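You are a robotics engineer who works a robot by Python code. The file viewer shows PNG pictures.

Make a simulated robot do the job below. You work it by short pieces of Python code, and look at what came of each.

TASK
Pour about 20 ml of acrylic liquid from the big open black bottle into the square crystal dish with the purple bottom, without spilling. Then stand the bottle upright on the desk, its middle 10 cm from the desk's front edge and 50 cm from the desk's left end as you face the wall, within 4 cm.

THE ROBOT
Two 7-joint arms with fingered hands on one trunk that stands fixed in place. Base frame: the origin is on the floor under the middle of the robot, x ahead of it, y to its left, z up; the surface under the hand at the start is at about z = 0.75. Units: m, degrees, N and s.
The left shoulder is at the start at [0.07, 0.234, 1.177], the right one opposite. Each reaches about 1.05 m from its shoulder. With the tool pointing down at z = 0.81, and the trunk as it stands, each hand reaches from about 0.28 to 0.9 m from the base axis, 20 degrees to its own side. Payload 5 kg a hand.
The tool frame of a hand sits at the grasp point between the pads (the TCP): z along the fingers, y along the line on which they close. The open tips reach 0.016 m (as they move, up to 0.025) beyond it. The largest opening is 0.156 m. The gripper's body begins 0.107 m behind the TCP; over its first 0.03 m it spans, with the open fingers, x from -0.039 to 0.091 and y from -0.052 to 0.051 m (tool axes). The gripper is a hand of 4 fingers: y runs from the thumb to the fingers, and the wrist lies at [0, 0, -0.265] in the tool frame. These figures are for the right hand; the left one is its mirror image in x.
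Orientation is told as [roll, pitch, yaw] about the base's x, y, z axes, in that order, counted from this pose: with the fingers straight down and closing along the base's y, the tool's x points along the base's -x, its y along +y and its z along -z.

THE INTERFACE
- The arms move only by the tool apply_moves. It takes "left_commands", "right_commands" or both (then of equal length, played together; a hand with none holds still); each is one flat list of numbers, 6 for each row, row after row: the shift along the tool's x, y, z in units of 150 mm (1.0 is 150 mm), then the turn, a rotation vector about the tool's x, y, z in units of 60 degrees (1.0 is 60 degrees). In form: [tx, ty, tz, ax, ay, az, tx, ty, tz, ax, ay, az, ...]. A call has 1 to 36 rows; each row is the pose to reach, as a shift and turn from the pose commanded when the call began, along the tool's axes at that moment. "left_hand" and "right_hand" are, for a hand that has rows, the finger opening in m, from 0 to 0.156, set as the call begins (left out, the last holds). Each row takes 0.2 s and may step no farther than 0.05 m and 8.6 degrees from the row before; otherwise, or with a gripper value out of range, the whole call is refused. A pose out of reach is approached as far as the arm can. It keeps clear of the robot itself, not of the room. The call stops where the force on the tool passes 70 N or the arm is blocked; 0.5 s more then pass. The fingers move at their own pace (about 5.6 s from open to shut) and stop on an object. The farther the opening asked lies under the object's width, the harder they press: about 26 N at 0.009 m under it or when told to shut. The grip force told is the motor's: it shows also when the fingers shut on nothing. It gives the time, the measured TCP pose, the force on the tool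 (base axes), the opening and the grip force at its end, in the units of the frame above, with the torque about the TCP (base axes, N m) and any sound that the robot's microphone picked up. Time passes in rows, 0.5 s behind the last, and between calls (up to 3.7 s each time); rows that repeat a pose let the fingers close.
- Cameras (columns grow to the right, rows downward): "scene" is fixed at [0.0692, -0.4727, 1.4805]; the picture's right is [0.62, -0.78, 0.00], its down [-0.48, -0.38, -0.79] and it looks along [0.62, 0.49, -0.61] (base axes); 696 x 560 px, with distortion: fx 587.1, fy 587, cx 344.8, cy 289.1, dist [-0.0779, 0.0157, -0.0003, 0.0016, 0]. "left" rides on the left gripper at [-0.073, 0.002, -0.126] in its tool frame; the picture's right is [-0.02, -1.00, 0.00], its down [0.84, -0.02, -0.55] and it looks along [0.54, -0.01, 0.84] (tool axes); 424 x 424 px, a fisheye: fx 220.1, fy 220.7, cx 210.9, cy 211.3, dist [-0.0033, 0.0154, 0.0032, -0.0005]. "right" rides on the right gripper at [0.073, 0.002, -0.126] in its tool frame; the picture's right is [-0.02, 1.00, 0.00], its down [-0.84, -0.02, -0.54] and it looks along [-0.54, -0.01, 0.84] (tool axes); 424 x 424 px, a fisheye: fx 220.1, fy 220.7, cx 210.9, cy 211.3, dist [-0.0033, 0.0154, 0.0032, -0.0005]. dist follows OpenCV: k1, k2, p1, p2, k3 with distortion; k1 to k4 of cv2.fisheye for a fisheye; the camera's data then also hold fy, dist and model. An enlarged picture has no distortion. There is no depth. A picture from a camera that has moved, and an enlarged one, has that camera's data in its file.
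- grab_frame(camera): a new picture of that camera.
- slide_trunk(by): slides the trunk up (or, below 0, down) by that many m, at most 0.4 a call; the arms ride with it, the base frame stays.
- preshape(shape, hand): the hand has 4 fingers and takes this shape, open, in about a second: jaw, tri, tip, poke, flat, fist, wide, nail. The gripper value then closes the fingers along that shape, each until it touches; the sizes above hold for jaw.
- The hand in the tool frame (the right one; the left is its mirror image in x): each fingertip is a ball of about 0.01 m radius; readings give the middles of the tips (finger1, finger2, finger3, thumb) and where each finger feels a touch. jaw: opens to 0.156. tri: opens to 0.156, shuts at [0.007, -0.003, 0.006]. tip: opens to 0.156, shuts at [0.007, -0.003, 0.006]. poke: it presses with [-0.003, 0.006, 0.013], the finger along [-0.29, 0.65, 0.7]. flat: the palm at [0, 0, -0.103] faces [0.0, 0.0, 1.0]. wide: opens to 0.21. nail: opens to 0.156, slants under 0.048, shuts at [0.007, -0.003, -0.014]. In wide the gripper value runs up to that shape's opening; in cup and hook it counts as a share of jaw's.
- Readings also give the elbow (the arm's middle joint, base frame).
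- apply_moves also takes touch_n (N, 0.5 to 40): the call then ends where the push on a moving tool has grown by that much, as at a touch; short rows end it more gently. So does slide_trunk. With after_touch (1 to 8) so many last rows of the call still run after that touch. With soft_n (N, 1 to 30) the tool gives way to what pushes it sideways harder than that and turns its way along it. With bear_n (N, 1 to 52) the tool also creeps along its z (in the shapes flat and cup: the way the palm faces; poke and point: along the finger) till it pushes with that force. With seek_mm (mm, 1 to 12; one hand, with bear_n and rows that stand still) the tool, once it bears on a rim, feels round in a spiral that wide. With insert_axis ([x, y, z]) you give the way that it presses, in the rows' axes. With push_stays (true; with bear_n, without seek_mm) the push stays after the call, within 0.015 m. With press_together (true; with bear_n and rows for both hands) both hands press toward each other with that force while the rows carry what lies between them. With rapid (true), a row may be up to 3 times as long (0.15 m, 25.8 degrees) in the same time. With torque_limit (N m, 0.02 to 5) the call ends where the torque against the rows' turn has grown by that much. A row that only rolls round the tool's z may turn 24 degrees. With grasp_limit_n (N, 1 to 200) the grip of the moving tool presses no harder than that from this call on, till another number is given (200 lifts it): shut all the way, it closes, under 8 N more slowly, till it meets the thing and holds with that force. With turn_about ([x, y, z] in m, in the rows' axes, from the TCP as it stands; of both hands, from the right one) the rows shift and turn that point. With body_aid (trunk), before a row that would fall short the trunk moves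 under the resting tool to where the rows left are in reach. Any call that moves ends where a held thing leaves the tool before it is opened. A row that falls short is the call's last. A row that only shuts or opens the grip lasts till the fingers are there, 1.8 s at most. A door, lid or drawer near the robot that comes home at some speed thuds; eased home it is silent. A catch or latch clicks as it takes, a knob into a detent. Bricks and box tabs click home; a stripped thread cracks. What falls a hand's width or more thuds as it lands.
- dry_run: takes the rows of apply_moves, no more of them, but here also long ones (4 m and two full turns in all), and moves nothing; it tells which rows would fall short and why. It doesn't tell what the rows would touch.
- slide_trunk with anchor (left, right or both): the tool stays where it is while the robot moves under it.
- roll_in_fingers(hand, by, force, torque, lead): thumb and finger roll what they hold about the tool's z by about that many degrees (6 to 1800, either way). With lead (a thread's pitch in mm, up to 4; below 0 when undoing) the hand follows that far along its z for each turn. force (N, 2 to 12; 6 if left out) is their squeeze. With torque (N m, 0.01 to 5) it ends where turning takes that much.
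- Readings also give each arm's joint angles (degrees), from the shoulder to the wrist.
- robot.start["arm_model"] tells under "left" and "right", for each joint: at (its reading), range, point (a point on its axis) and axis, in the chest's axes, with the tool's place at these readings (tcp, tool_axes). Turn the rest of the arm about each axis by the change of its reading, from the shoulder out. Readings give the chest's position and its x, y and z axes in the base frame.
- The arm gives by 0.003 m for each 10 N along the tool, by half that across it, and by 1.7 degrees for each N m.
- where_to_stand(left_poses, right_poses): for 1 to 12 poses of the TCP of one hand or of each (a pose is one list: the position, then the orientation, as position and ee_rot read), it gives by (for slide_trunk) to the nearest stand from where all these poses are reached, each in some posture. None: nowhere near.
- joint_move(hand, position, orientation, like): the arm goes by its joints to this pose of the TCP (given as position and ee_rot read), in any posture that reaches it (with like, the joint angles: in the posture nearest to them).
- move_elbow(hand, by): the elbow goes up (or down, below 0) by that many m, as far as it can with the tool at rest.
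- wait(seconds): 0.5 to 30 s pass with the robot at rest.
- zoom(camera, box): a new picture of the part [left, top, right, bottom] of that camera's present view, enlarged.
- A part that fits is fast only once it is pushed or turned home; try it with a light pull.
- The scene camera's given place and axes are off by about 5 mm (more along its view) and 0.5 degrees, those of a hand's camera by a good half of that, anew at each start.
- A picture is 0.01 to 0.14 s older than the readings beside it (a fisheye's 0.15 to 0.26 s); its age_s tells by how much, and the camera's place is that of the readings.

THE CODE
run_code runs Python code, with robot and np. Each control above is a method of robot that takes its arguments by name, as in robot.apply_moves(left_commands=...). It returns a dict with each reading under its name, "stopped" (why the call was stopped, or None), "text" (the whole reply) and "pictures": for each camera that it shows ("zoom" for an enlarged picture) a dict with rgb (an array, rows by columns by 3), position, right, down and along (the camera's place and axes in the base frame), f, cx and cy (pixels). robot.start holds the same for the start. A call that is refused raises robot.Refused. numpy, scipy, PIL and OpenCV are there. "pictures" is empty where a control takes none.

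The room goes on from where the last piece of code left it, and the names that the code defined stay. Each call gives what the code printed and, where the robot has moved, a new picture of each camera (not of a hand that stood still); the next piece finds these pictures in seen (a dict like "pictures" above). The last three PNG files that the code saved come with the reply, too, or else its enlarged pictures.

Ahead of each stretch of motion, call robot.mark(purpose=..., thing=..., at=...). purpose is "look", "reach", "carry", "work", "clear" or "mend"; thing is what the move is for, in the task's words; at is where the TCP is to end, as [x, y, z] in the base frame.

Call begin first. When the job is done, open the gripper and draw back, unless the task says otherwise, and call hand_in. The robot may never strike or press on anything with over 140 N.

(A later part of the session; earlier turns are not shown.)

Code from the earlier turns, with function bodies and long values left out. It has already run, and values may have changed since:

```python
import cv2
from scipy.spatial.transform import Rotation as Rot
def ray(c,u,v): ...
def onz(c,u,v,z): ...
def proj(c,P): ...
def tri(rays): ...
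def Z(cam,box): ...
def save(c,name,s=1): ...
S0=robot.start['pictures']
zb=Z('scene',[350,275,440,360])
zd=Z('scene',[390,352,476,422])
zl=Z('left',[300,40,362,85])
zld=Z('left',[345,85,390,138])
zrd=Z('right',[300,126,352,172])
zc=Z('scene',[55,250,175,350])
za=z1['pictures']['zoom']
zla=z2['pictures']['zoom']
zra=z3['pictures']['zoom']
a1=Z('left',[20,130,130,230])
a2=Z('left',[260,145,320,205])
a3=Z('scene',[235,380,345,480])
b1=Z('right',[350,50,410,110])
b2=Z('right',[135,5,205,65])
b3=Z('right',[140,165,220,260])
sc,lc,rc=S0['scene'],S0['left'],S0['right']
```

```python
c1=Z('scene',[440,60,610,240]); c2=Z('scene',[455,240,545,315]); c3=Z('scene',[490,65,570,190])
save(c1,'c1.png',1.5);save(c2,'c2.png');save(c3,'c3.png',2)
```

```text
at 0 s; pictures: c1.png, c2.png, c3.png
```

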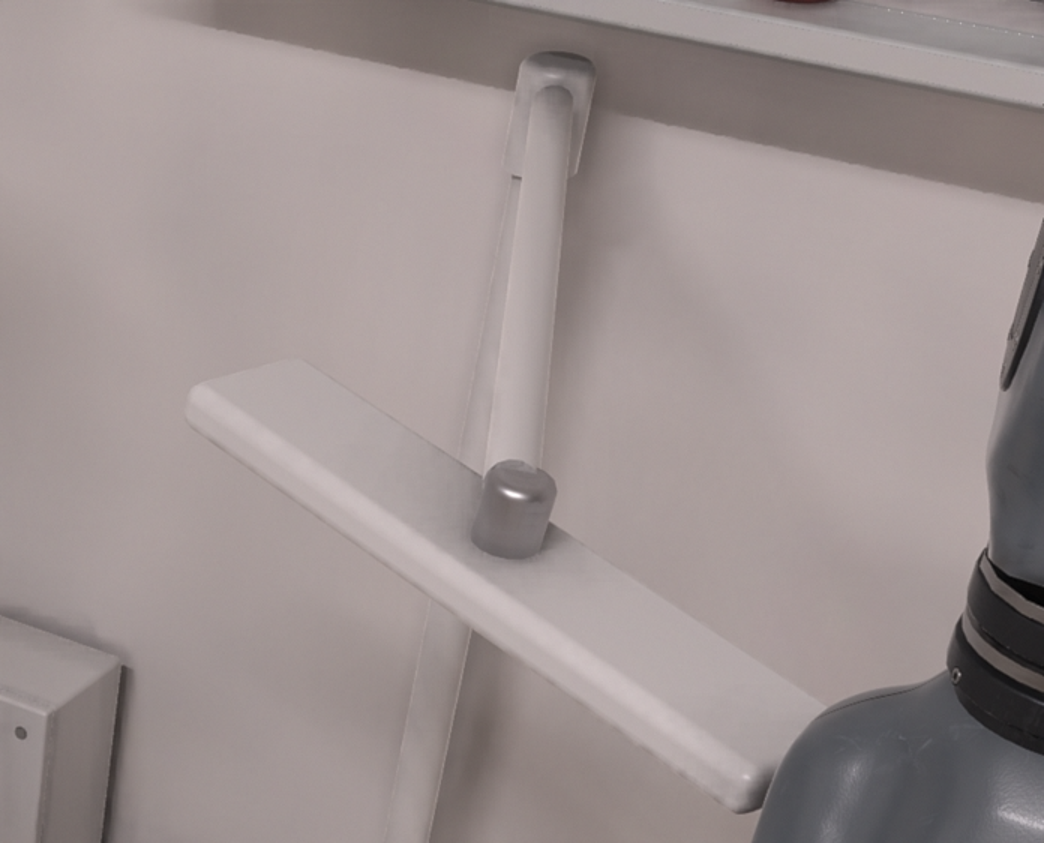

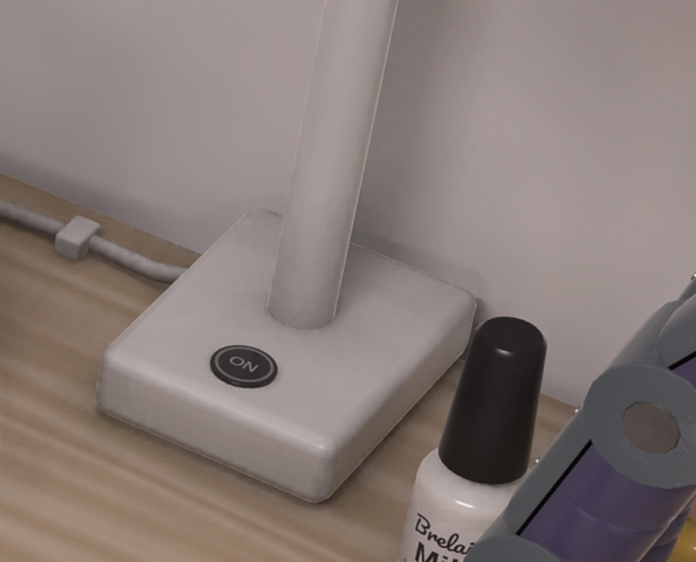

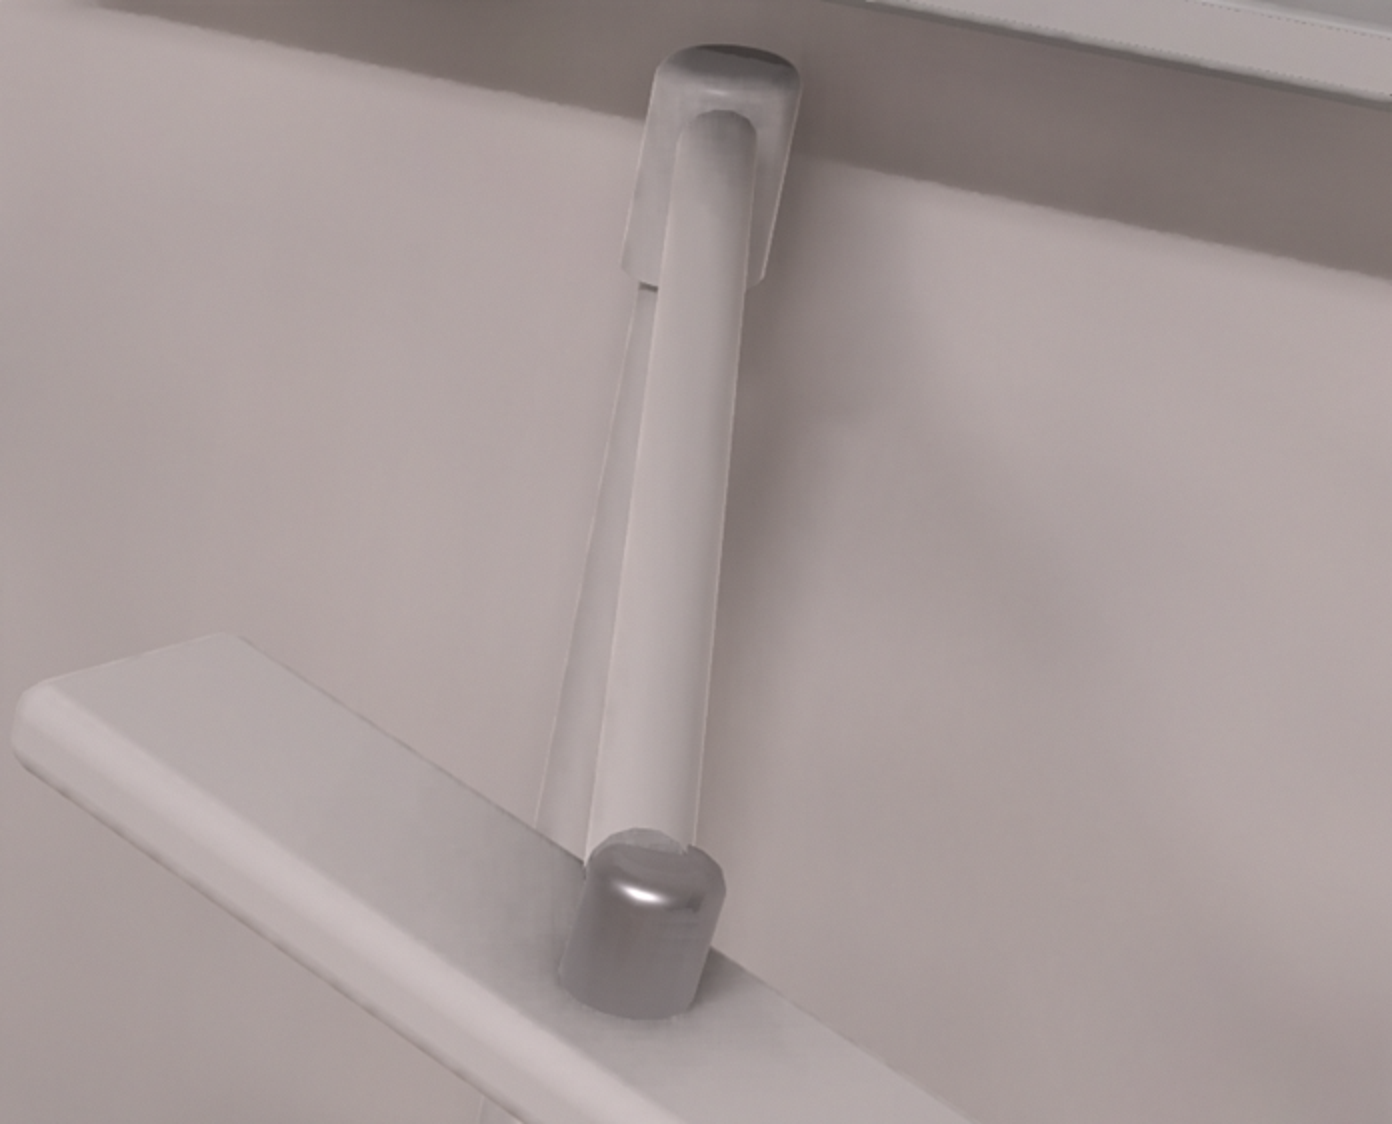

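```python
pb=onz(c2,302,308,.77);print('post',pb)
o,d=ray(c3,718/2,135/2); t=np.linalg.norm(pb[:2]-o[:2])/np.linalg.norm(d[:2]); pt=o+t*d; print('top',pt)
dep=(pt-o)@c3['along']-0.012
# tube widths 82 at y=150 ; 108 at y=830
for k in (1.28,1.335,1.39):
    o,d=ray(c3,648/2,880/2); pj=o+d*(dep/k)/(d@c3['along']); 
    zt=pj[2]-0.022
    print(k,'joint',pj,'dir',np.degrees(np.arctan2(*(pt-pj)[1::-1])),[onz(c1,u/1.5,v/1.5,zt) for u,v in ((190,390),(295,357),(745,772))])
# bottle profile
def sil(c,u,v,ax):
    o,d=ray(c,u,v); t=((ax-o[:2])@d[:2])/(d[:2]@d[:2]); p=o+t*d; return np.cross(np.r_[d[:2]/np.linalg.norm(d[:2]),0],np.r_[p[:2]-ax,0])[2],p[2]
for zm in (0.88,0.883,0.886):
    m=onz(zb,370,69,zm);print(m, onz(zl,617/2,392/2,zm), onz(zra,290,332,zm))
    print([np.round(sil(zb,u,v,m[:2]),4) for u,v in ((324,66),(416,72),(328,66),(411,72),(247,225),(471,230),(238,440),(452,450))])
P=np.array([onz(zb,u,v,0.749)[:2] for u,v in ((250,490),(280,513),(310,523),(345,527),(385,522),(420,507),(442,485))])
A=np.c_[2*P,np.ones(len(P))]; x=np.linalg.lstsq(A,(P**2).sum(1),rcond=None)[0];print(x[:2],np.sqrt(x[2]+x[0]**2+x[1]**2))
```

```text
post [ 0.9921 -0.1218  0.77  ]
top [ 0.9922 -0.122   1.1771]
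1.28 joint [ 0.7247 -0.2346  1.1641] dir 22.817991395967063 [array([ 0.7704, -0.1106,  1.1421]), array([ 0.813 , -0.1237,  1.1421]), array([ 0.6588, -0.3285,  1.1421])]
1.335 joint [ 0.6977 -0.2444  1.1771] dir 22.561017667037753 [array([ 0.7434, -0.1245,  1.1551]), array([ 0.7844, -0.1371,  1.1551]), array([ 0.6361, -0.3341,  1.1551])]
1.39 joint [ 0.6729 -0.2534  1.1891] dir 22.362165325213898 [array([ 0.7185, -0.1374,  1.1671]), array([ 0.758 , -0.1495,  1.1671]), array([ 0.6152, -0.3392,  1.1671])]
[ 0.7373 -0.0554  0.88  ] [ 0.7388 -0.0587  0.88  ] [ 0.7428 -0.0523  0.88  ]
[array([0.0117, 0.8801]), array([-0.0117,  0.8802]), array([0.0107, 0.8801]), array([-0.0104,  0.8801]), array([0.0293, 0.8264]), array([-0.0292,  0.8303]), array([0.029 , 0.7493]), array([-0.0297,  0.7518])]
[ 0.734  -0.0574  0.883 ] [ 0.7382 -0.0567  0.883 ] [ 0.7407 -0.0561  0.883 ]
[array([0.0116, 0.8831]), array([-0.0116,  0.8832]), array([0.0106, 0.8831]), array([-0.0104,  0.8831]), array([0.0292, 0.8297]), array([-0.0291,  0.8335]), array([0.0289, 0.7529]), array([-0.0295,  0.7555])]
[ 0.7306 -0.0595  0.886 ] [ 0.7375 -0.0547  0.886 ] [ 0.7385 -0.0599  0.886 ]
[array([0.0116, 0.8861]), array([-0.0116,  0.8862]), array([0.0106, 0.8861]), array([-0.0103,  0.8861]), array([0.0291, 0.833 ]), array([-0.0289,  0.8368]), array([0.0287, 0.7566]), array([-0.0294,  0.7591])]
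[ 0.7354 -0.0555] 0.030128907901705238
at 0 s; pictures: none, as the robot has not moved
```

```python
def circ(P):
    P=np.array(P)[:,:2];A=np.c_[2*P,np.ones(len(P))]; x=np.linalg.lstsq(A,(P**2).sum(1),rcond=None)[0]
    return x[:2],round(float(np.sqrt(x[2]+x[0]**2+x[1]**2)),4),round(float(np.std(np.linalg.norm(P-x[:2],axis=1))),5)
for z in (0.755,0.758,0.761,0.764):
  for c,pts,s in ((zd,[(225,293),(260,272),(320,263),(380,273),(420,300),(437,333)],1),(zld,[(345,350),(375,385),(383,430),(370,485),(320,550),(270,585),(225,602)],2),(zrd,[(425,380),(455,415),(465,460),(455,510),(425,555),(260,646),(215,634)],2)):
    print(z,circ([onz(c,u/s,v/s,z) for u,v in pts]))
m=onz(zb,370,69,.882)
# overlay profile
prof=[(0.0,0.027),(0.004,0.0293),(0.083,0.0293)]+[(0.083+0.031*np.sin(t),0.0116+(0.0293-0.0116)*np.cos(t)) for t in np.linspace(0.1,np.pi/2,8)]+[(0.134,0.0116)]
im=cv2.resize(np.clip(zb['rgb']*1.6,0,255).astype(np.uint8),None,fx=2,fy=2)
for h,r in prof:
    t=np.linspace(0,2*np.pi,60)
    for u,v in proj(zb,np.c_[m[0]+r*np.cos(t),m[1]+r*np.sin(t),0*t+0.748+h]): cv2.circle(im,(int(2*u),int(2*v)),1,(0,255,0),-1)
save(im,'ov.png')
g=np.mgrid[-0.03:0.03:0.0007,-0.03:0.03:0.0007,0.002:0.134:0.0007].reshape(3,-1).T
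g=g+np.random.uniform(-.00035,.00035,g.shape)
rr=np.interp(g[:,2],[p[0] for p in prof],[p[1] for p in prof])-0.001
G=g[np.hypot(g[:,0],g[:,1])<rr]
def Vcap(th):
    t=np.radians(th); return (((G[:,2]-0.134)*np.cos(t)-(G[:,0]-0.0106)*np.sin(t))<0).sum()*0.07**3
print([(th,round(Vcap(th))) for th in (0,30,40,50,55,60,65,70,72,74,76,78,80,82,84,86,88,90,95)])
print(robot.grab_frame(camera='left')['text'])
```

```text
0.755 (array([ 0.6644, -0.1777]), 0.0241, 0.00052)
0.755 (array([ 0.6617, -0.1829]), 0.0244, 0.00031)
0.755 (array([ 0.6689, -0.1772]), 0.0242, 0.00032)
0.758 (array([ 0.662 , -0.1789]), 0.024, 0.00051)
0.758 (array([ 0.6618, -0.1807]), 0.0242, 0.00031)
0.758 (array([ 0.668 , -0.1789]), 0.024, 0.00032)
0.761 (array([ 0.6595, -0.1801]), 0.0239, 0.00051)
0.761 (array([ 0.6618, -0.1784]), 0.024, 0.00031)
0.761 (array([ 0.6671, -0.1805]), 0.0238, 0.00032)
0.764 (array([ 0.657 , -0.1813]), 0.0238, 0.00051)
0.764 (array([ 0.6619, -0.1761]), 0.0239, 0.00031)
0.764 (array([ 0.6662, -0.1822]), 0.0236, 0.00032)
[(0, 271), (30, 269), (40, 268), (50, 263), (55, 257), (60, 249), (65, 238), (70, 220), (72, 211), (74, 198), (76, 184), (78, 168), (80, 151), (82, 134), (84, 118), (86, 101), (88, 85), (90, 69), (95, 34)]
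taken
at 0 s; pictures: ov.png
```

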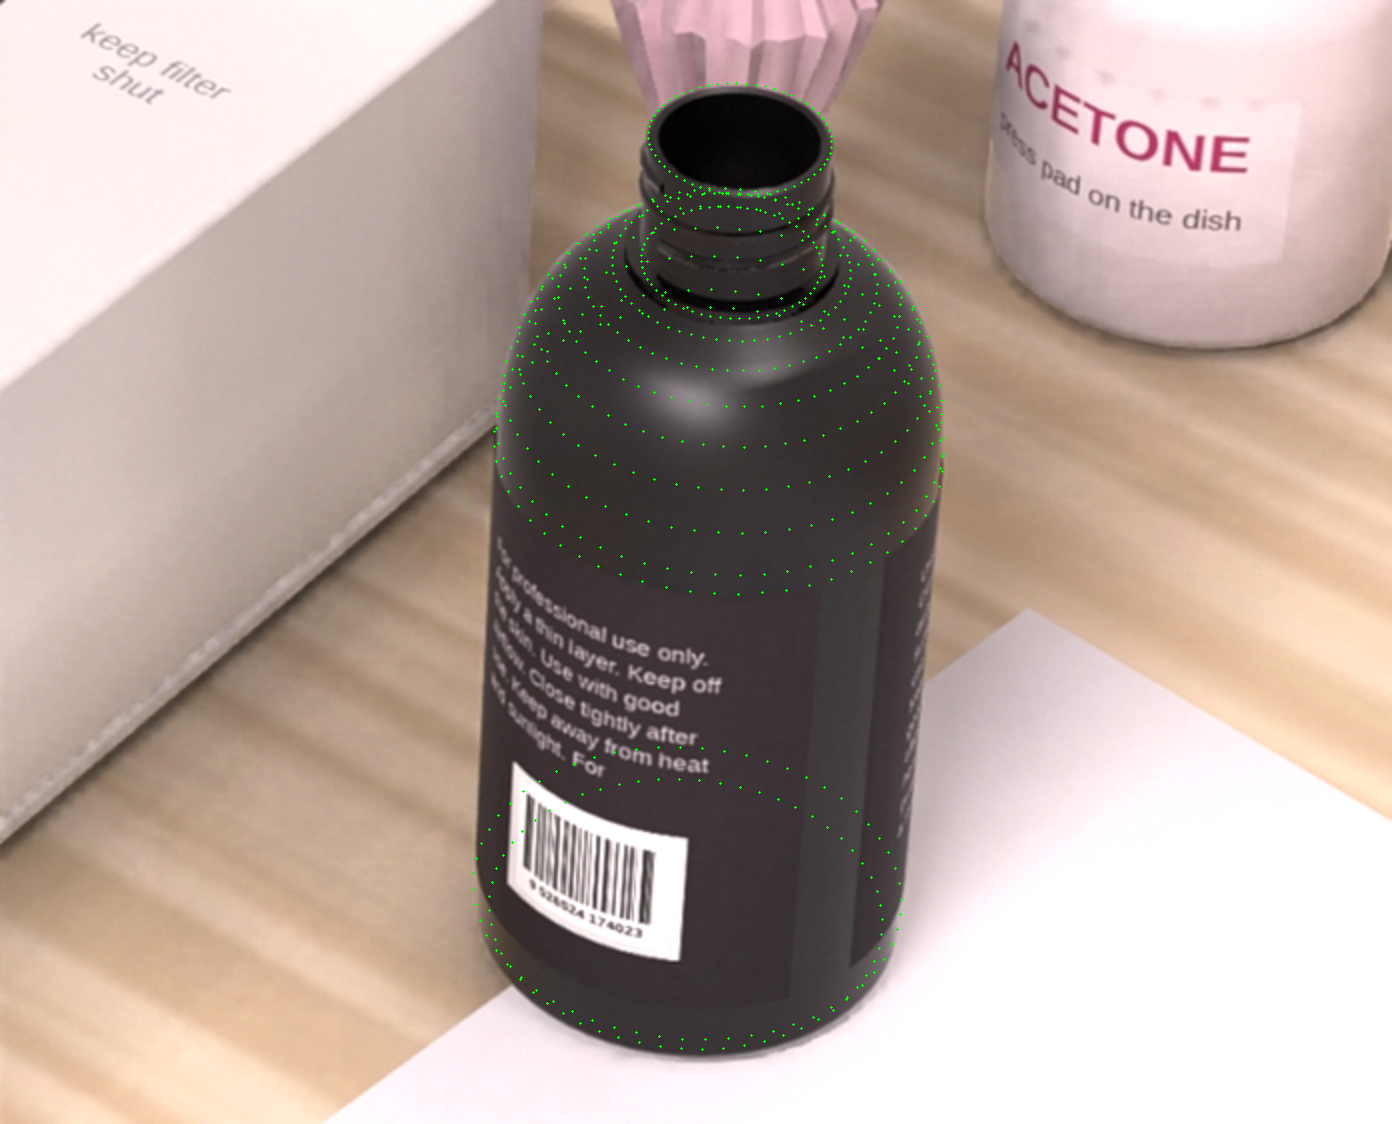

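```python
from scipy.spatial.transform import Slerp
from scipy.interpolate import CubicSpline
R0=np.diag([-1.,1,-1])
def E2R(e): return Rot.from_euler('xyz',e,degrees=True).as_matrix()@R0
def R2E(R): return Rot.from_matrix(R@R0.T).as_euler('xyz',degrees=True)
def Rz(a): return Rot.from_euler('z',a,degrees=True).as_matrix()
cmd=[np.array(robot.start['left_position'],float),E2R(robot.start['left_ee_rot'])]
def rows(poses,base=None):
    p0,Rb=base or cmd; out=[]
    for p,R in poses:
        out+=list(Rb.T@(np.array(p)-p0)/0.15)+list(np.degrees(Rot.from_matrix(Rb.T@R).as_rotvec())/60)
    return [float(x) for x in out]
def steps(poses):
    q=[tuple(cmd)]+list(poses)
    return max(np.linalg.norm(a[0]-b[0]) for a,b in zip(q,q[1:])),max(np.degrees(Rot.from_matrix(a[1].T@b[1]).magnitude()) for a,b in zip(q,q[1:]))
def brief(r):
    print('stopped',r['stopped']); print('\n'.join(l for l in r['text'].split('\n') if not l.startswith('right') and not l.startswith('chest ax')))
def go(poses,show=True,**kw):
    global last
    r=robot.apply_moves(left_commands=rows(poses),**kw); last=r
    if r['stopped']: cmd[:]=[np.array(r['left_position']),E2R(r['left_ee_rot'])]
    else: cmd[:]=[np.array(poses[-1][0]),poses[-1][1]]
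    if show or r['stopped']: brief(r)
    return r
ss=lambda t:(lambda u:u*u*(3-2*u))(np.clip(t,0,1))
def bez(P,t):
    P=[np.array(p,float) for p in P]
    while len(P)>1: P=[a+(b-a)*t for a,b in zip(P,P[1:])]
    return P[0]
def slerp(Ra,Rb,t): return Ra@Rot.from_rotvec(Rot.from_matrix(Ra.T@Rb).as_rotvec()*t).as_matrix()
B=np.array([0.7375,-0.056]); D=np.array([0.663,-0.180])
Rg=E2R([0,-75,0]); pg=np.r_[B,0.800]+0.006*Rg[:,2]
pre=pg-0.085*Rg[:,2]+[0,0,0.008]
N=22
path1=[(bez([cmd[0],[0.585,0.03,1.0],[0.58,-0.056,0.865],pre],ss(t)),slerp(cmd[1],Rg,ss(t*1.08))) for t in np.arange(1,N+1)/N]
print(steps(path1)); print(np.array([p for p,R in path1]))
print(robot.dry_run(left_commands=rows(path1+[(pg,Rg)]))['text'])
PSI=-60; HEAD=-120
def hd(a): return np.array([np.cos(np.radians(a)),np.sin(np.radians(a)),0])
lipT=Rg.T@(np.r_[B,0.883]+0.0112*hd(PSI)-pg)
def Rp(th,gam): return Rz(gam)@Rot.from_rotvec(np.radians(th)*hd(PSI+90)).as_matrix()@Rg
def pourpose(th,gam,lip): R=Rp(th,gam); return (np.array(lip)-R@lipT,R)
L=np.r_[D,0]-0.008*hd(HEAD)
test=[(pre,Rg),(pg,Rg),(pg+[0,0,.03],Rg),pourpose(30,-30,[.69,-.13,.895]),pourpose(60,-60,L+[0,0,.85]),pourpose(75,-60,L+[0,0,.83]),pourpose(95,-60,L+[0,0,.82]),pourpose(30,-30,[.69,-.13,.895]),(np.array([.66,-.07,.85]),Rg),(np.array([.533,.048,.80]),Rz(-25)@Rg)]
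for p,R in test: print(p,R[:,2],'wrist',p-0.265*R[:,2],'cam',p+R@[-0.073,0,-0.126])
r=robot.dry_run(left_commands=rows(path1+test[1:]));print(r)
```

```text
(np.float64(0.025709488295871823), np.float64(5.505663889406478))
[[ 0.5987  0.149   1.0685]
 [ 0.5979  0.1428  1.0648]
 [ 0.5969  0.133   1.0587]
 [ 0.5955  0.1203  1.0502]
 [ 0.5941  0.1053  1.0393]
 [ 0.5926  0.0886  1.026 ]
 [ 0.5915  0.0709  1.0107]
 [ 0.5909  0.0528  0.9936]
 [ 0.591   0.035   0.9752]
 [ 0.5921  0.0179  0.956 ]
 [ 0.5944  0.0021  0.9367]
 [ 0.598  -0.0119  0.9177]
 [ 0.603  -0.0241  0.8999]
 [ 0.6092 -0.0341  0.8836]
 [ 0.6167 -0.0419  0.8694]
 [ 0.6249 -0.0477  0.8573]
 [ 0.6335 -0.0517  0.8476]
 [ 0.6419 -0.0541  0.8401]
 [ 0.6495 -0.0553  0.8347]
 [ 0.6557 -0.0559  0.8312]
 [ 0.6597 -0.056   0.8291]
 [ 0.6612 -0.056   0.8284]]
every row is in reach
left fingertips at the last pose, as now bent (base frame): [[0.753, 0.031, 0.818], [0.742, 0.031, 0.775], [0.742, -0.145, 0.775], [0.753, -0.145, 0.818]]
[ 0.6612 -0.056   0.8284] [ 0.9659  0.     -0.2588] wrist [ 0.4052 -0.056   0.897 ] cam [ 0.5584 -0.056   0.9316]
[ 0.7433 -0.056   0.7984] [ 0.9659  0.     -0.2588] wrist [ 0.4873 -0.056   0.867 ] cam [ 0.6405 -0.056   0.9016]
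[ 0.7433 -0.056   0.8284] [ 0.9659  0.     -0.2588] wrist [ 0.4873 -0.056   0.897 ] cam [ 0.6405 -0.056   0.9316]
[ 0.695  -0.0805  0.8259] [ 0.8365 -0.2888 -0.4656] wrist [ 0.4733 -0.004   0.9493] cam [ 0.606  -0.0876  0.9409]
[ 0.71   -0.1086  0.8149] [ 0.7158 -0.4333 -0.5477] wrist [0.5204 0.0062 0.96  ] cam [ 0.6011 -0.1191  0.911 ]
[ 0.7133 -0.103   0.8161] [ 0.7869 -0.31   -0.5335] wrist [ 0.5047 -0.0208  0.9575] cam [ 0.593  -0.1332  0.8925]
[ 0.7131 -0.1033  0.8356] [ 0.8744 -0.1585 -0.4586] wrist [ 0.4814 -0.0613  0.9572] cam [ 0.5824 -0.1516  0.8779]
[ 0.695  -0.0805  0.8259] [ 0.8365 -0.2888 -0.4656] wrist [ 0.4733 -0.004   0.9493] cam [ 0.606  -0.0876  0.9409]
[ 0.66 -0.07  0.85] [ 0.9659  0.     -0.2588] wrist [ 0.404  -0.07    0.9186] cam [ 0.5572 -0.07    0.9531]
[0.533 0.048 0.8  ] [ 0.8754 -0.4082 -0.2588] wrist [0.301  0.1562 0.8686] cam [0.4398 0.0915 0.9031]
{'stopped': None, 'text': 'left hand would fall short: row 31 (row 31: joint 3, 5 at its end (1 is at the shoulder); short by 0.088 m and 13.0 degrees; another posture of the arm reaches the last pose; with body_aid the robot looks for a place from which the rows are in reach)\nleft fingertips at the last pose, as now bent (base frame): [[0.579, 0.122, 0.82], [0.569, 0.126, 0.777], [0.494, -0.033, 0.777], [0.505, -0.038, 0.82]]', 'left hand would fall short': 'row 31 (row 31: joint 3, 5 at its end (1 is at the shoulder); short by 0.088 m and 13.0 degrees; another posture of the arm reaches the last pose; with body_aid the robot looks for a place from which the rows are in reach)', 'left fingertips at the last pose, as now bent (base frame)': [[0.579, 0.122, 0.82], [0.569, 0.126, 0.777], [0.494, -0.033, 0.777], [0.505, -0.038, 0.82]], 'pictures': {}}
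at 0 s; pictures: scene
```

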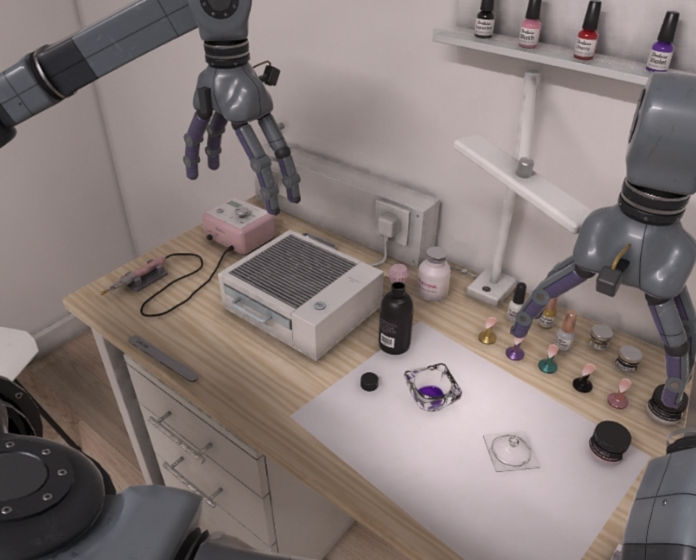

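```python
AM=robot.start['arm_model']['left']
from scipy.optimize import least_squares
def fk(q,cz=1.1779):
    R=np.eye(3);t=np.zeros(3);pts=[]
    for i in range(7):
        p=np.array(AM['point'][i]);a=np.array(AM['axis'][i]);a=a/np.linalg.norm(a)
        pts.append(R@p+t)
        Ri=Rot.from_rotvec(a*np.radians(q[i]-AM['at'][i])).as_matrix()
        t=t+R@(p-Ri@p);R=R@Ri
    c=np.array([0.0008,-0.0006,cz])
    return R@np.array(AM['tcp'])+t+c,R@np.array(AM['tool_axes']).T,np.array(pts)+c
lo,hi=np.array(AM['range']).T
def ik(p,R,q0,ez=None,cz=1.1779):
    def f(q):
        a,b,pts=fk(q,cz)
        return np.r_[(a-p)*100,Rot.from_matrix(b@R.T).as_rotvec()*30,(q-q0)*0.001,0 if ez is None else (pts[3,2]-ez)*5]
    s=least_squares(f,np.clip(q0,lo+.1,hi-.1),bounds=(lo,hi)); return s.x,np.abs(s.fun[:6]).max()
q=np.array(AM['at'])
for i,(p,R) in enumerate(path1+test[1:]):
    q,e=ik(p,R,q)
    if i%4==0 or i>20: print(i,q.round(0),round(e,2),fk(q)[2][3])
    if i==22: qg=q
for ez in (1.15,1.1,1.05,1.0,0.95,0.9):
    q,e=ik(pg,Rg,qg,ez);print('grasp',ez,q.round(0),round(e,2),fk(q)[2][3])
for yaw in (0,-25,-45):
  for ez in (1.15,1.05,0.95,0.88):
    q,e=ik(np.array([.533,.048,.80]),Rz(yaw)@Rg,qg,ez);print(yaw,ez,q.round(0),round(e,2),fk(q)[2][3])
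for yaw in (20,10,0,-10,-45):
    print(yaw,robot.dry_run(left_commands=rows(path1+test[1:-1]+[(np.array([.533,.048,.84]),Rz(yaw)@Rg),(np.array([.533,.048,.80]),Rz(yaw)@Rg),(np.array([.533,.048,.82])-0.09*(Rz(yaw)@Rg)[:,2],Rz(yaw)@Rg)]))['text'].split('\n')[0])
```

```text
0 [ 86.  43. -64.  90. -94. 112. -45.] 0.0 [0.3473 0.4519 1.1708]
4 [  83.   44.  -65.  101. -101.  104.  -37.] 0.0 [0.3449 0.4543 1.1593]
8 [  79.   41.  -71.  115. -122.   93.  -22.] 0.0 [0.3519 0.4418 1.1351]
12 [  74.   34.  -85.  120. -156.   89.   -5.] 0.0 [0.37   0.401  1.0959]
16 [  95.   14. -119.  111. -164.   86.   28.] 0.0 [0.4183 0.2908 1.1945]
20 [  99.    4. -128.  104. -164.   86.   39.] 0.0 [0.4218 0.2336 1.2121]
21 [  99.    4. -128.  104. -164.   85.   39.] 0.0 [0.4218 0.2331 1.2119]
22 [  96.    0. -132.   88. -164.   74.   40.] 0.0 [0.4224 0.211  1.1948]
23 [ 100.    2. -131.   91. -162.   74.   38.] 0.0 [0.421  0.2195 1.2171]
24 [ 117.   -2. -141.  103. -158.   50.   17.] 0.0 [0.3947 0.2031 1.3144]
25 [ 118.   -2. -143.   98. -164.   33.  -19.] 0.0 [0.3931 0.2024 1.318 ]
26 [ 121.  -12. -147.   97. -153.   38.  -30.] 0.0 [0.3767 0.1442 1.3294]
27 [ 123.  -19. -147.   94. -140.   47.  -50.] 0.0 [0.3594 0.1005 1.3315]
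28 [ 107.   12. -131.  104. -161.   53.    0.] 0.0 [0.41   0.2797 1.2625]
29 [  98.    6. -124.  104. -164.   86.   35.] 0.0 [0.4218 0.2418 1.211 ]
30 [ 119.  -10. -147.  132. -164.   86.   66.] 4.17 [0.383  0.1533 1.3214]
grasp 1.15 [  96.    0. -132.   88. -164.   74.   40.] 0.01 [0.4224 0.211  1.1946]
grasp 1.1 [  96.    0. -132.   88. -164.   74.   40.] 0.02 [0.4224 0.211  1.1944]
grasp 1.05 [  96.    0. -132.   88. -164.   74.   40.] 0.04 [0.4224 0.2111 1.1942]
grasp 1.0 [  96.    0. -132.   88. -164.   74.   40.] 0.05 [0.4224 0.2111 1.194 ]
grasp 0.95 [  96.    0. -132.   88. -164.   74.   40.] 0.06 [0.4224 0.2112 1.1938]
grasp 0.9 [  96.    0. -132.   88. -164.   74.   40.] 0.07 [0.4224 0.2112 1.1936]
0 1.15 [ 103.    2. -142.  124. -164.  100.   58.] 0.02 [0.4191 0.2222 1.2323]
0 1.05 [ 103.    2. -142.  124. -164.  100.   58.] 0.04 [0.4192 0.2222 1.2319]
0 0.95 [ 103.    2. -142.  124. -164.  100.   58.] 0.07 [0.4192 0.2223 1.2314]
0 0.88 [ 103.    2. -142.  124. -164.  100.   58.] 0.09 [0.4193 0.2223 1.2311]
-25 1.15 [ 119.  -10. -147.  132. -164.   86.   66.] 4.2 [0.3833 0.1533 1.3207]
-25 1.05 [ 119.  -10. -147.  132. -164.   86.   66.] 4.21 [0.3835 0.1533 1.3202]
-25 0.95 [ 119.  -10. -147.  132. -164.   86.   66.] 4.23 [0.3837 0.1532 1.3198]
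-25 0.88 [ 119.  -10. -147.  132. -164.   86.   66.] 4.24 [0.3838 0.1532 1.3195]
-45 1.15 [ 132.  -23. -147.  137. -164.   78.   75.] 9.03 [0.3255 0.0794 1.3676]
-45 1.05 [ 132.  -23. -147.  137. -164.   78.   75.] 9.03 [0.3256 0.0794 1.3673]
-45 0.95 [ 131.  -23. -147.  137. -164.   78.   75.] 9.03 [0.3258 0.0794 1.3671]
-45 0.88 [ 131.  -23. -147.  137. -164.   78.   75.] 9.04 [0.3259 0.0794 1.367 ]
20 every row is in reach
10 every row is in reach
0 every row is in reach
-10 left hand would fall short: row 32, 33 (row 32: joint 3, 5 at its end (1 is at the shoulder); short by 0.041 m and 0.0 degrees; another posture of the arm reaches the last pose; with body_aid the robot looks for a place from which the rows are in reach)
-45 left hand would fall short: row 31, 32, 33 (row 31: joint 3, 5 at its end (1 is at the shoulder); short by 0.111 m and 30.0 degrees; another posture of the arm reaches the last pose; with body_aid the robot looks for a place from which the rows are in reach)
at 0 s; pictures: scene
```

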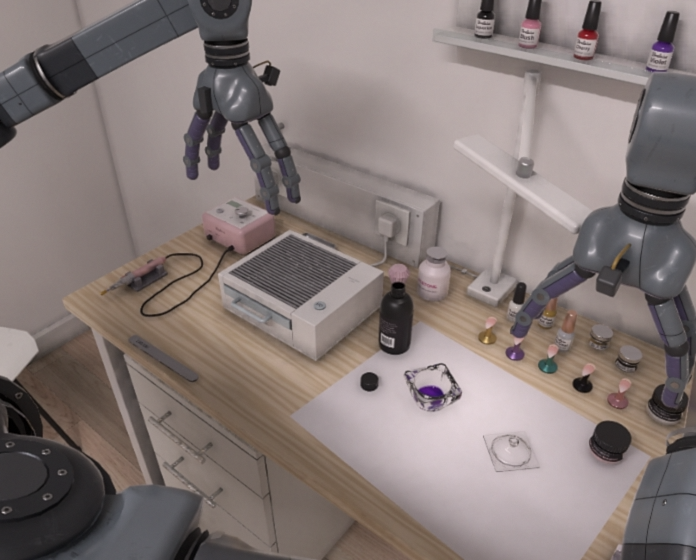

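```python
def margin(p,R,q0):
    best=(-99,None)
    q,e=ik(p,R,q0)
    def f(q):
        a,b,pts=fk(q)
        return np.r_[(a-p)*1000,Rot.from_matrix(b@R.T).as_rotvec()*300,np.exp(-(q-lo)/10)*.3,np.exp(-(hi-q)/10)*.3]
    s=least_squares(f,q); q=s.x
    return round(min((q-lo).min(),(hi-q).min()),0),q.round(0),fk(q)[2][3].round(2)
for phi in (15,25,35):
    Rg_=E2R([0,-90+phi,0]); pg_=np.r_[B,0.8]+0.008*Rg_[:,2]
    print('phi',phi,'pre',margin(pg_-0.085*Rg_[:,2],Rg_,qg),'\n  grasp',margin(pg_,Rg_,qg))
    for yaw in (0,15): print('  set',yaw,margin(np.array([.535,.05,.8]),Rz(yaw)@Rg_,qg))
    for psi,head in ((-60,-120),(-60,-105),(-70,-120),(-45,-100)):
        lt=Rg_.T@(np.r_[B,0.883]+0.0112*hd(psi)-pg_)
        for th in (65,85):
            R=Rz(head-psi)@Rot.from_rotvec(np.radians(th)*hd(psi+90)).as_matrix()@Rg_
            p=np.r_[D,0.83]-R@lt
            print('  pour',psi,head,th,R[:,2].round(2),margin(p,R,qg))
f1=Z('scene',[160,60,330,220]); save(f1,'f1.png',1.5)
f2=Z('scene',[500,230,696,420]); save(f2,'f2.png',1.5)
```

```text
phi 15 pre (np.float64(9.0), array([ 106.,   -7., -137.,  101., -155.,   82.,   50.]), array([0.41, 0.17, 1.25])) 
  grasp (np.float64(6.0), array([ 101.,   -7., -139.,   87., -158.,   71.,   47.]), array([0.42, 0.17, 1.22]))
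  set 0 (np.float64(2.0), array([ 107.,   -5., -145.,  123., -158.,   98.,   64.]), array([0.41, 0.18, 1.25]))
  set 15 (np.float64(9.0), array([ 101.,   -4., -138.,  115., -147.,  105.,   60.]), array([0.42, 0.19, 1.22]))
  pour -60 -120 65 [ 0.74 -0.39 -0.55] (np.float64(7.0), array([  94.,   20., -118.,   96., -157.,   41.,  -67.]), array([0.41, 0.33, 1.19]))
  pour -60 -120 85 [ 0.83 -0.23 -0.5 ] (np.float64(13.0), array([ 108.,    6., -129.,   96., -151.,   52.,  -67.]), array([0.41, 0.24, 1.26]))
  pour -60 -105 65 [ 0.82 -0.19 -0.55] (np.float64(15.0), array([ 104.,    6., -128.,   96., -149.,   55.,  -45.]), array([0.42, 0.24, 1.25]))
  pour -60 -105 85 [ 0.86 -0.01 -0.5 ] (np.float64(20.0), array([ 103.,    3., -124.,   94., -144.,   68.,  -66.]), array([0.42, 0.22, 1.24]))
  pour -70 -120 65 [ 0.83 -0.37 -0.41] (np.float64(-3.0), array([ 112.,   -7., -144.,   98., -167.,   50.,  -16.]), array([0.4 , 0.17, 1.28]))
  pour -70 -120 85 [ 0.9  -0.26 -0.35] (np.float64(4.0), array([ 112.,   -6., -140.,   98., -160.,   58.,  -42.]), array([0.4 , 0.17, 1.29]))
  pour -45 -100 65 [ 0.66 -0.17 -0.73] (np.float64(30.0), array([  94.,   17., -113.,   92., -134.,   54.,  -76.]), array([0.42, 0.31, 1.19]))
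  pour -45 -100 85 [ 0.71  0.08 -0.7 ] (np.float64(32.0), array([  95.,    9., -111.,   88., -132.,   72.,  -88.]), array([0.42, 0.26, 1.2 ]))
phi 25 pre (np.float64(15.0), array([ 108.,    2., -130.,  103., -149.,   73.,   38.]), array([0.41, 0.22, 1.27])) 
  grasp (np.float64(13.0), array([ 102.,    1., -132.,   88., -151.,   64.,   35.]), array([0.42, 0.22, 1.23]))
  set 0 (np.float64(6.0), array([ 111.,    4., -141.,  127., -155.,   87.,   57.]), array([0.41, 0.24, 1.28]))
  set 15 (np.float64(14.0), array([ 103.,    5., -133.,  119., -145.,   97.,   54.]), array([0.42, 0.24, 1.24]))
  pour -60 -120 65 [ 0.78 -0.23 -0.59] (np.float64(18.0), array([ 101.,    9., -124.,   92., -146.,   49.,  -63.]), array([0.42, 0.26, 1.23]))
  pour -60 -120 85 [ 0.87 -0.06 -0.49] (np.float64(18.0), array([ 104.,    2., -126.,   92., -146.,   63.,  -72.]), array([0.42, 0.22, 1.24]))
  pour -60 -105 65 [ 0.81 -0.02 -0.59] (np.float64(23.0), array([  99.,    5., -121.,   91., -141.,   65.,  -56.]), array([0.42, 0.24, 1.22]))
  pour -60 -105 85 [ 0.86  0.17 -0.49] (np.float64(22.0), array([  98.,   -1., -120.,   87., -142.,   79.,  -71.]), array([0.42, 0.2 , 1.21]))
  pour -70 -120 65 [ 0.86 -0.21 -0.46] (np.float64(10.0), array([ 106.,   -1., -134.,   94., -154.,   55.,  -38.]), array([0.41, 0.2 , 1.25]))
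  pour -70 -120 85 [ 0.93 -0.08 -0.35] (np.float64(11.0), array([ 106.,   -5., -133.,   93., -153.,   68.,  -54.]), array([0.41, 0.18, 1.25]))
  pour -45 -100 65 [ 0.65 -0.   -0.76] (np.float64(34.0), array([  92.,   12., -109.,   87., -130.,   66.,  -79.]), array([0.42, 0.27, 1.18]))
  pour -45 -100 85 [ 0.69  0.25 -0.68] (np.float64(26.0), array([  92.,    3., -109.,   81., -132.,   83.,  -90.]), array([0.42, 0.22, 1.18]))
phi 35 pre (np.float64(23.0), array([ 105.,   12., -122.,  102., -141.,   68.,   22.]), array([0.41, 0.28, 1.25])) 
  grasp (np.float64(21.0), array([  99.,    9., -124.,   87., -143.,   59.,   19.]), array([0.42, 0.26, 1.21]))
  set 0 (np.float64(13.0), array([ 110.,   18., -134.,  128., -151.,   78.,   42.]), array([0.4 , 0.32, 1.28]))
  set 15 (np.float64(20.0), array([ 103.,   15., -127.,  121., -142.,   89.,   44.]), array([0.41, 0.3 , 1.24]))
  pour -60 -120 65 [ 0.79 -0.05 -0.61] (np.float64(24.0), array([  98.,    6., -120.,   87., -140.,   60.,  -70.]), array([0.42, 0.24, 1.21]))
  pour -60 -120 85 [ 0.88  0.11 -0.46] (np.float64(20.0), array([  99.,   -2., -122.,   85., -144.,   75.,  -77.]), array([0.42, 0.19, 1.22]))
  pour -60 -105 65 [ 0.77  0.15 -0.61] (np.float64(25.0), array([  93.,    2., -115.,   83., -138.,   75.,  -64.]), array([0.42, 0.22, 1.18]))
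  pour -60 -105 85 [ 0.82  0.33 -0.46] (np.float64(18.0), array([  92.,   -5., -116.,   78., -142.,   89.,  -76.]), array([0.42, 0.17, 1.18]))
  pour -70 -120 65 [ 0.87 -0.04 -0.5 ] (np.float64(18.0), array([ 100.,   -0., -126.,   88., -146.,   64.,  -51.]), array([0.42, 0.21, 1.22]))
  pour -70 -120 85 [ 0.94  0.09 -0.33] (np.float64(15.0), array([ 100.,   -7., -128.,   86., -149.,   78.,  -62.]), array([0.41, 0.17, 1.22]))
  pour -45 -100 65 [ 0.62  0.17 -0.77] (np.float64(29.0), array([  88.,    6., -106.,   79., -130.,   77.,  -82.]), array([0.42, 0.24, 1.16]))
  pour -45 -100 85 [ 0.66  0.41 -0.63] (np.float64(19.0), array([  89.,   -4., -107.,   72., -134.,   92.,  -92.]), array([0.42, 0.18, 1.16]))
at 0 s; pictures: f1.png, f2.png
```

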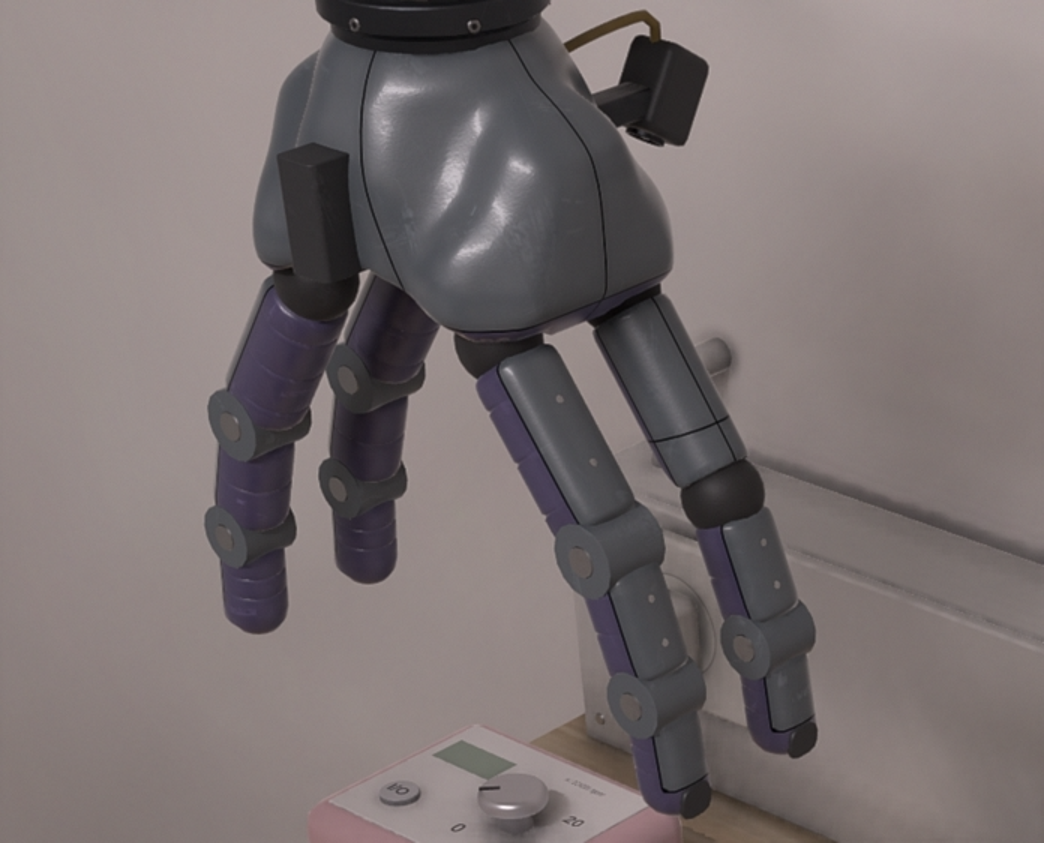

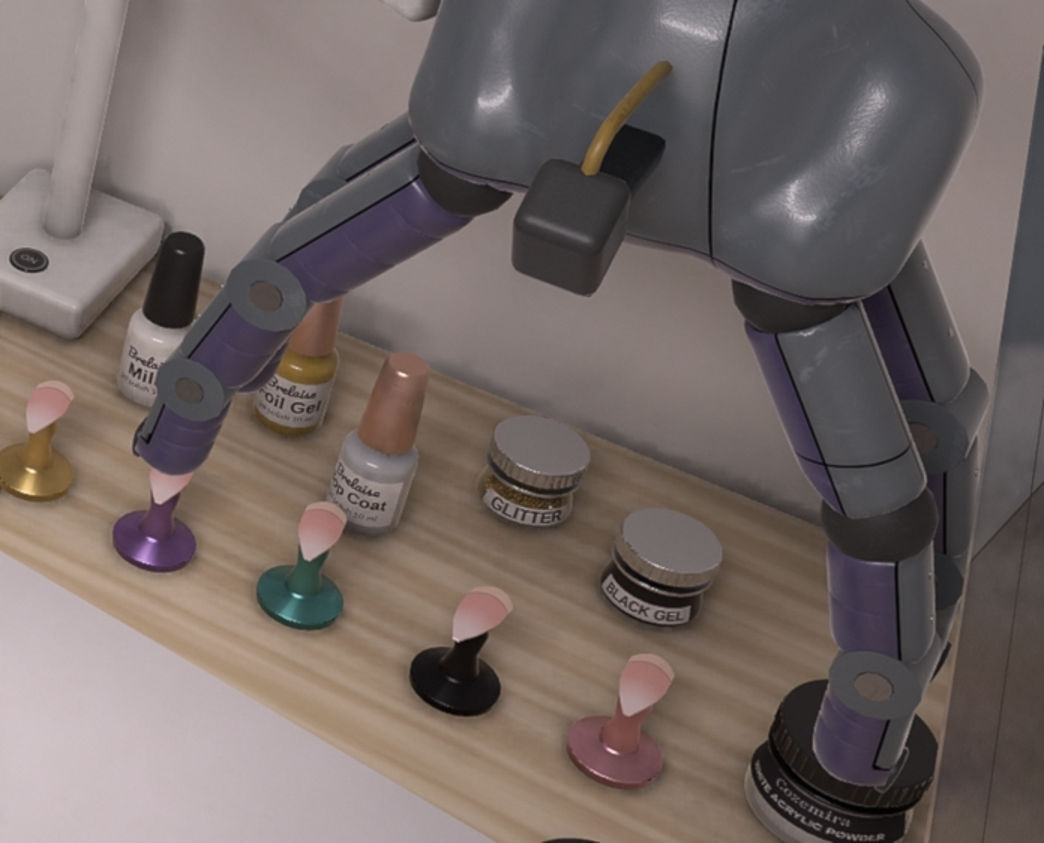

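```python
Rg=E2R([0,-65,0]); pg=np.r_[B,0.801]+0.008*Rg[:,2]
pre=pg-0.08*Rg[:,2]
N=19
path1=[(bez([cmd[0],[0.585,0.04,1.01],pre-0.10*Rg[:,2],pre],ss(t)),slerp(cmd[1],Rg,ss(t*1.08))) for t in np.arange(1,N+1)/N]
print(steps(path1))
PSI=-53; HEAD=-115; GAM=HEAD-PSI
lipT=Rg.T@(np.r_[B,0.883]+0.0112*hd(PSI)-pg)
L=np.r_[D,0]-0.008*hd(HEAD)
Rs=Rz(12)@Rg; ps=np.array([.528,.05,.801])+0.008*Rs[:,2]
test=[(pg,Rg),(pg+[0,0,.03],Rg),pourpose(30,GAM/2,[.69,-.13,.895]),pourpose(60,GAM,L+[0,0,.85]),pourpose(75,GAM,L+[0,0,.83]),pourpose(95,GAM,L+[0,0,.82]),pourpose(30,GAM/2,[.69,-.13,.895]),(np.array([.66,-.07,.85]),Rg),(ps+[0,0,.04],Rs),(ps,Rs),(ps-0.08*Rs[:,2],Rs),(ps-0.10*Rs[:,2]+[0,0,.06],Rs)]
d=robot.dry_run(left_commands=rows(path1+test))['text'];print(d)
if d.startswith('every'):
    robot.mark(purpose='reach',thing='big open black bottle',at=[float(x) for x in pg])
    r=go(path1,left_hand=0.085)
    print(r['right_position'],pre)
```

```text
(np.float64(0.029570502091934344), np.float64(5.521340694095345))
every row is in reach
left fingertips at the last pose, as now bent (base frame): [[0.441, 0.121, 0.917], [0.423, 0.117, 0.878], [0.46, -0.055, 0.878], [0.478, -0.051, 0.917]]
stopped None
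clock: 4.3
left_position: [0.6706, -0.0573, 0.8307]
left_ee_rot: [-0.1, -64.9, 0.1]
left_force: [-0.9, 0.1, -0.1]
left_ft_torque: [0.02, 0.01, 0.02]
left_opening: 0.0844
left_grasp_force: 0.1
left_shape: jaw
left_fingertips: [[-0.0223, 0.0527, 0.0064], [0.0219, 0.0516, 0.0057], [0.0218, -0.0521, 0.0061], [-0.0217, -0.0518, 0.0064]]
left_joint angles: [90.4, 16.9, -113.5, 104.3, -162.7, 79.2, 20.2]
left_elbow: [0.4139, 0.3091, 1.1658]
left joints allow a turn about the tool's z of: [160.0, -150.0]
trunk travel left (down, up): [-0.563, 0.377]
chest position: [0.0005, -0.0007, 1.1782]
[0.623, -0.3997, 1.0269] [ 0.6722 -0.056   0.8314]
at 4 s; pictures: scene, left
```

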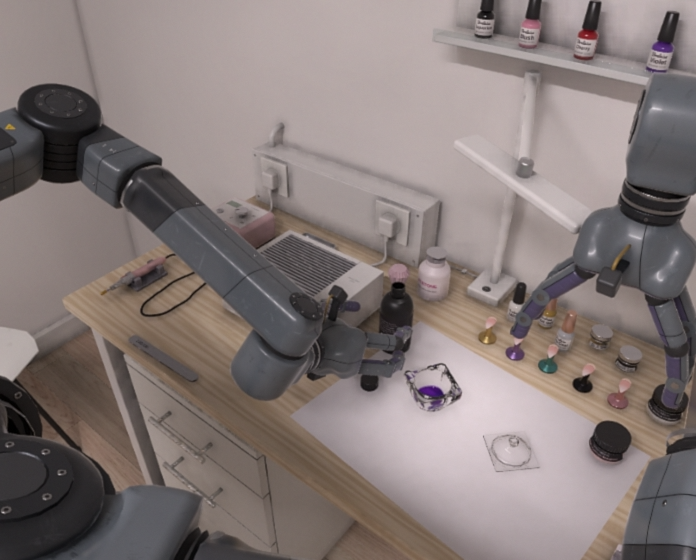

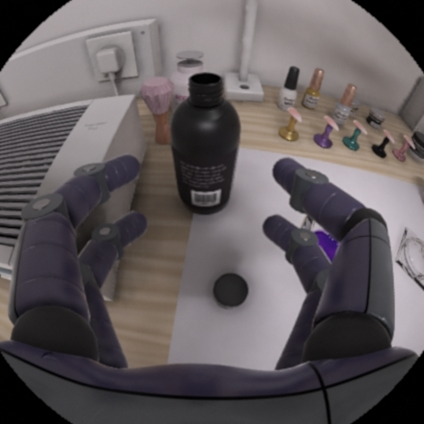

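```python
w0=robot.wait(seconds=1.5); brief(w0)
g1=Z('left',[140,65,270,220])
def overlay(c,base,Rb=np.eye(3),s=2,gain=1.6):
    im=cv2.resize(np.clip(c['rgb']*gain,0,255).astype(np.uint8),None,fx=s,fy=s,interpolation=cv2.INTER_CUBIC)
    for h,r in (prof[1],prof[2],prof[-1]):
        t=np.linspace(0,2*np.pi,60)
        for u,v in proj(c,np.c_[r*np.cos(t),r*np.sin(t),0*t+h]@Rb.T+base): cv2.circle(im,(int(s*(u+.5)),int(s*(v+.5))),1,(0,255,0),-1)
    return im
save(overlay(g1,np.r_[B,0.749]),'g1.png')
```

```text
stopped None
clock: 5.8
left_position: [0.6709, -0.0574, 0.8309]
left_ee_rot: [0.0, -64.8, 0.1]
left_force: [-0.7, 0.0, 0.0]
left_mean force: [-0.07, -0.01, -0.03]
left_ft_torque: [0.0, -0.02, 0.03]
left_opening: 0.0844
left_grasp_force: 0.0
left_shape: jaw
left_fingertips: [[-0.0223, 0.0527, 0.0064], [0.0219, 0.0516, 0.0057], [0.0218, -0.0521, 0.0061], [-0.0217, -0.0518, 0.0064]]
left_joint angles: [90.4, 16.9, -113.4, 104.3, -162.6, 79.3, 20.1]
left_elbow: [0.4139, 0.3091, 1.1658]
trunk travel left (down, up): [-0.563, 0.377]
chest position: [0.0008, -0.0007, 1.1783]
at 6 s; pictures: scene, g1.png
```

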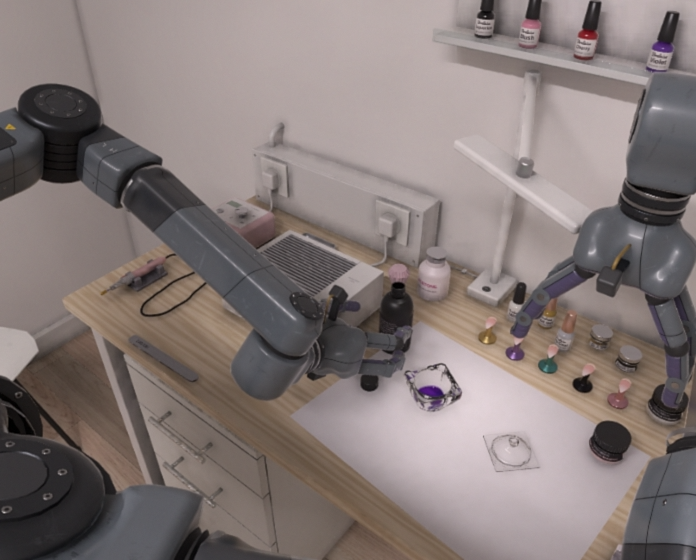

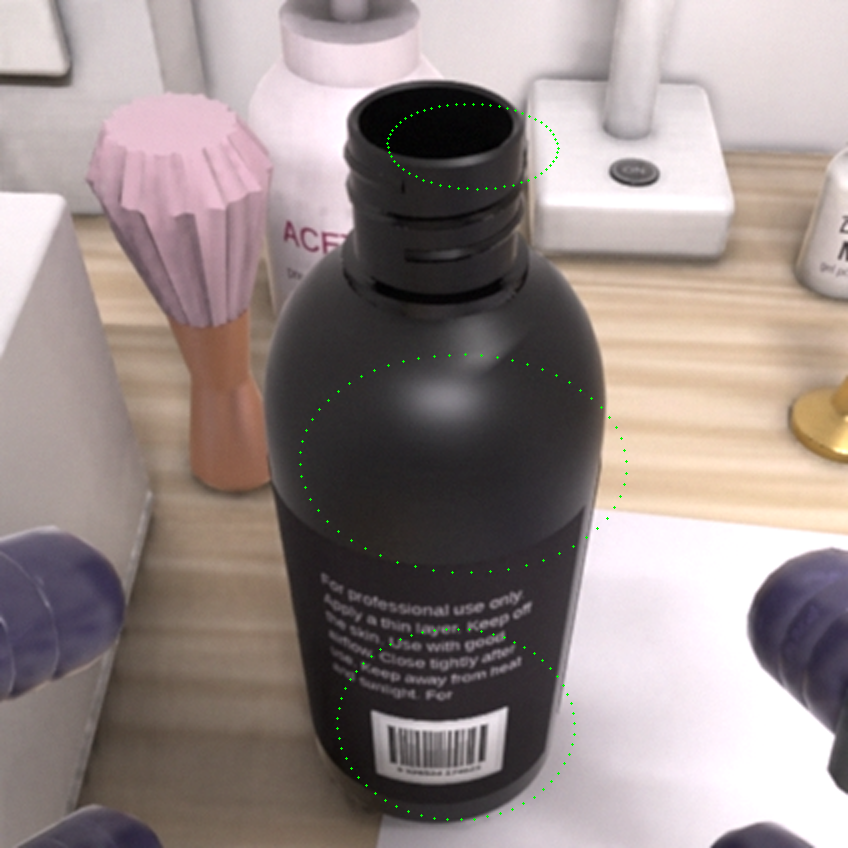

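```python
def tips(r,h='left'): return np.array(r[h+'_fingertips'])@E2R(r[h+'_ee_rot']).T+r[h+'_position']
def tipov(c,T,s=2,gain=1.5):
    im=cv2.resize(np.clip(c['rgb']*gain,0,255).astype(np.uint8),None,fx=s,fy=s,interpolation=cv2.INTER_CUBIC)
    for p in T:
        d=p-c['position'];d/=np.linalg.norm(d);a=np.cross(d,c['right']);a/=np.linalg.norm(a);b=np.cross(d,a)
        t=np.linspace(0,2*np.pi,40)[:,None]
        for u,v in proj(c,p+0.01*(a*np.cos(t)+b*np.sin(t))): cv2.circle(im,(int(s*(u+.5)),int(s*(v+.5))),1,(0,255,0),-1)
        print(proj(c,p)[0]*s)
    return im
g2=Z('left',[95,125,320,330]); g3=Z('scene',[335,290,425,385]); g4=Z('scene',[490,300,560,360])
save(tipov(g2,tips(w0),3),'g2.png');save(tipov(g3,tips(w0)),'g3.png');save(tipov(g4,tips(w0,'right'),1),'g4.png')
```

```text
[284.1691 311.6447]
[339.238  578.8371]
[987.7784 590.3097]
[1048.6819  333.8033]
[409.0923 156.6733]
[330.7033 435.9522]
[919.9152 743.565 ]
[1011.7867  460.6647]
[291.5195 264.4644]
[445.793   83.4145]
[1856.8758  685.0496]
[1748.9587  920.3122]
at 6 s; pictures: g2.png, g3.png, g4.png
```

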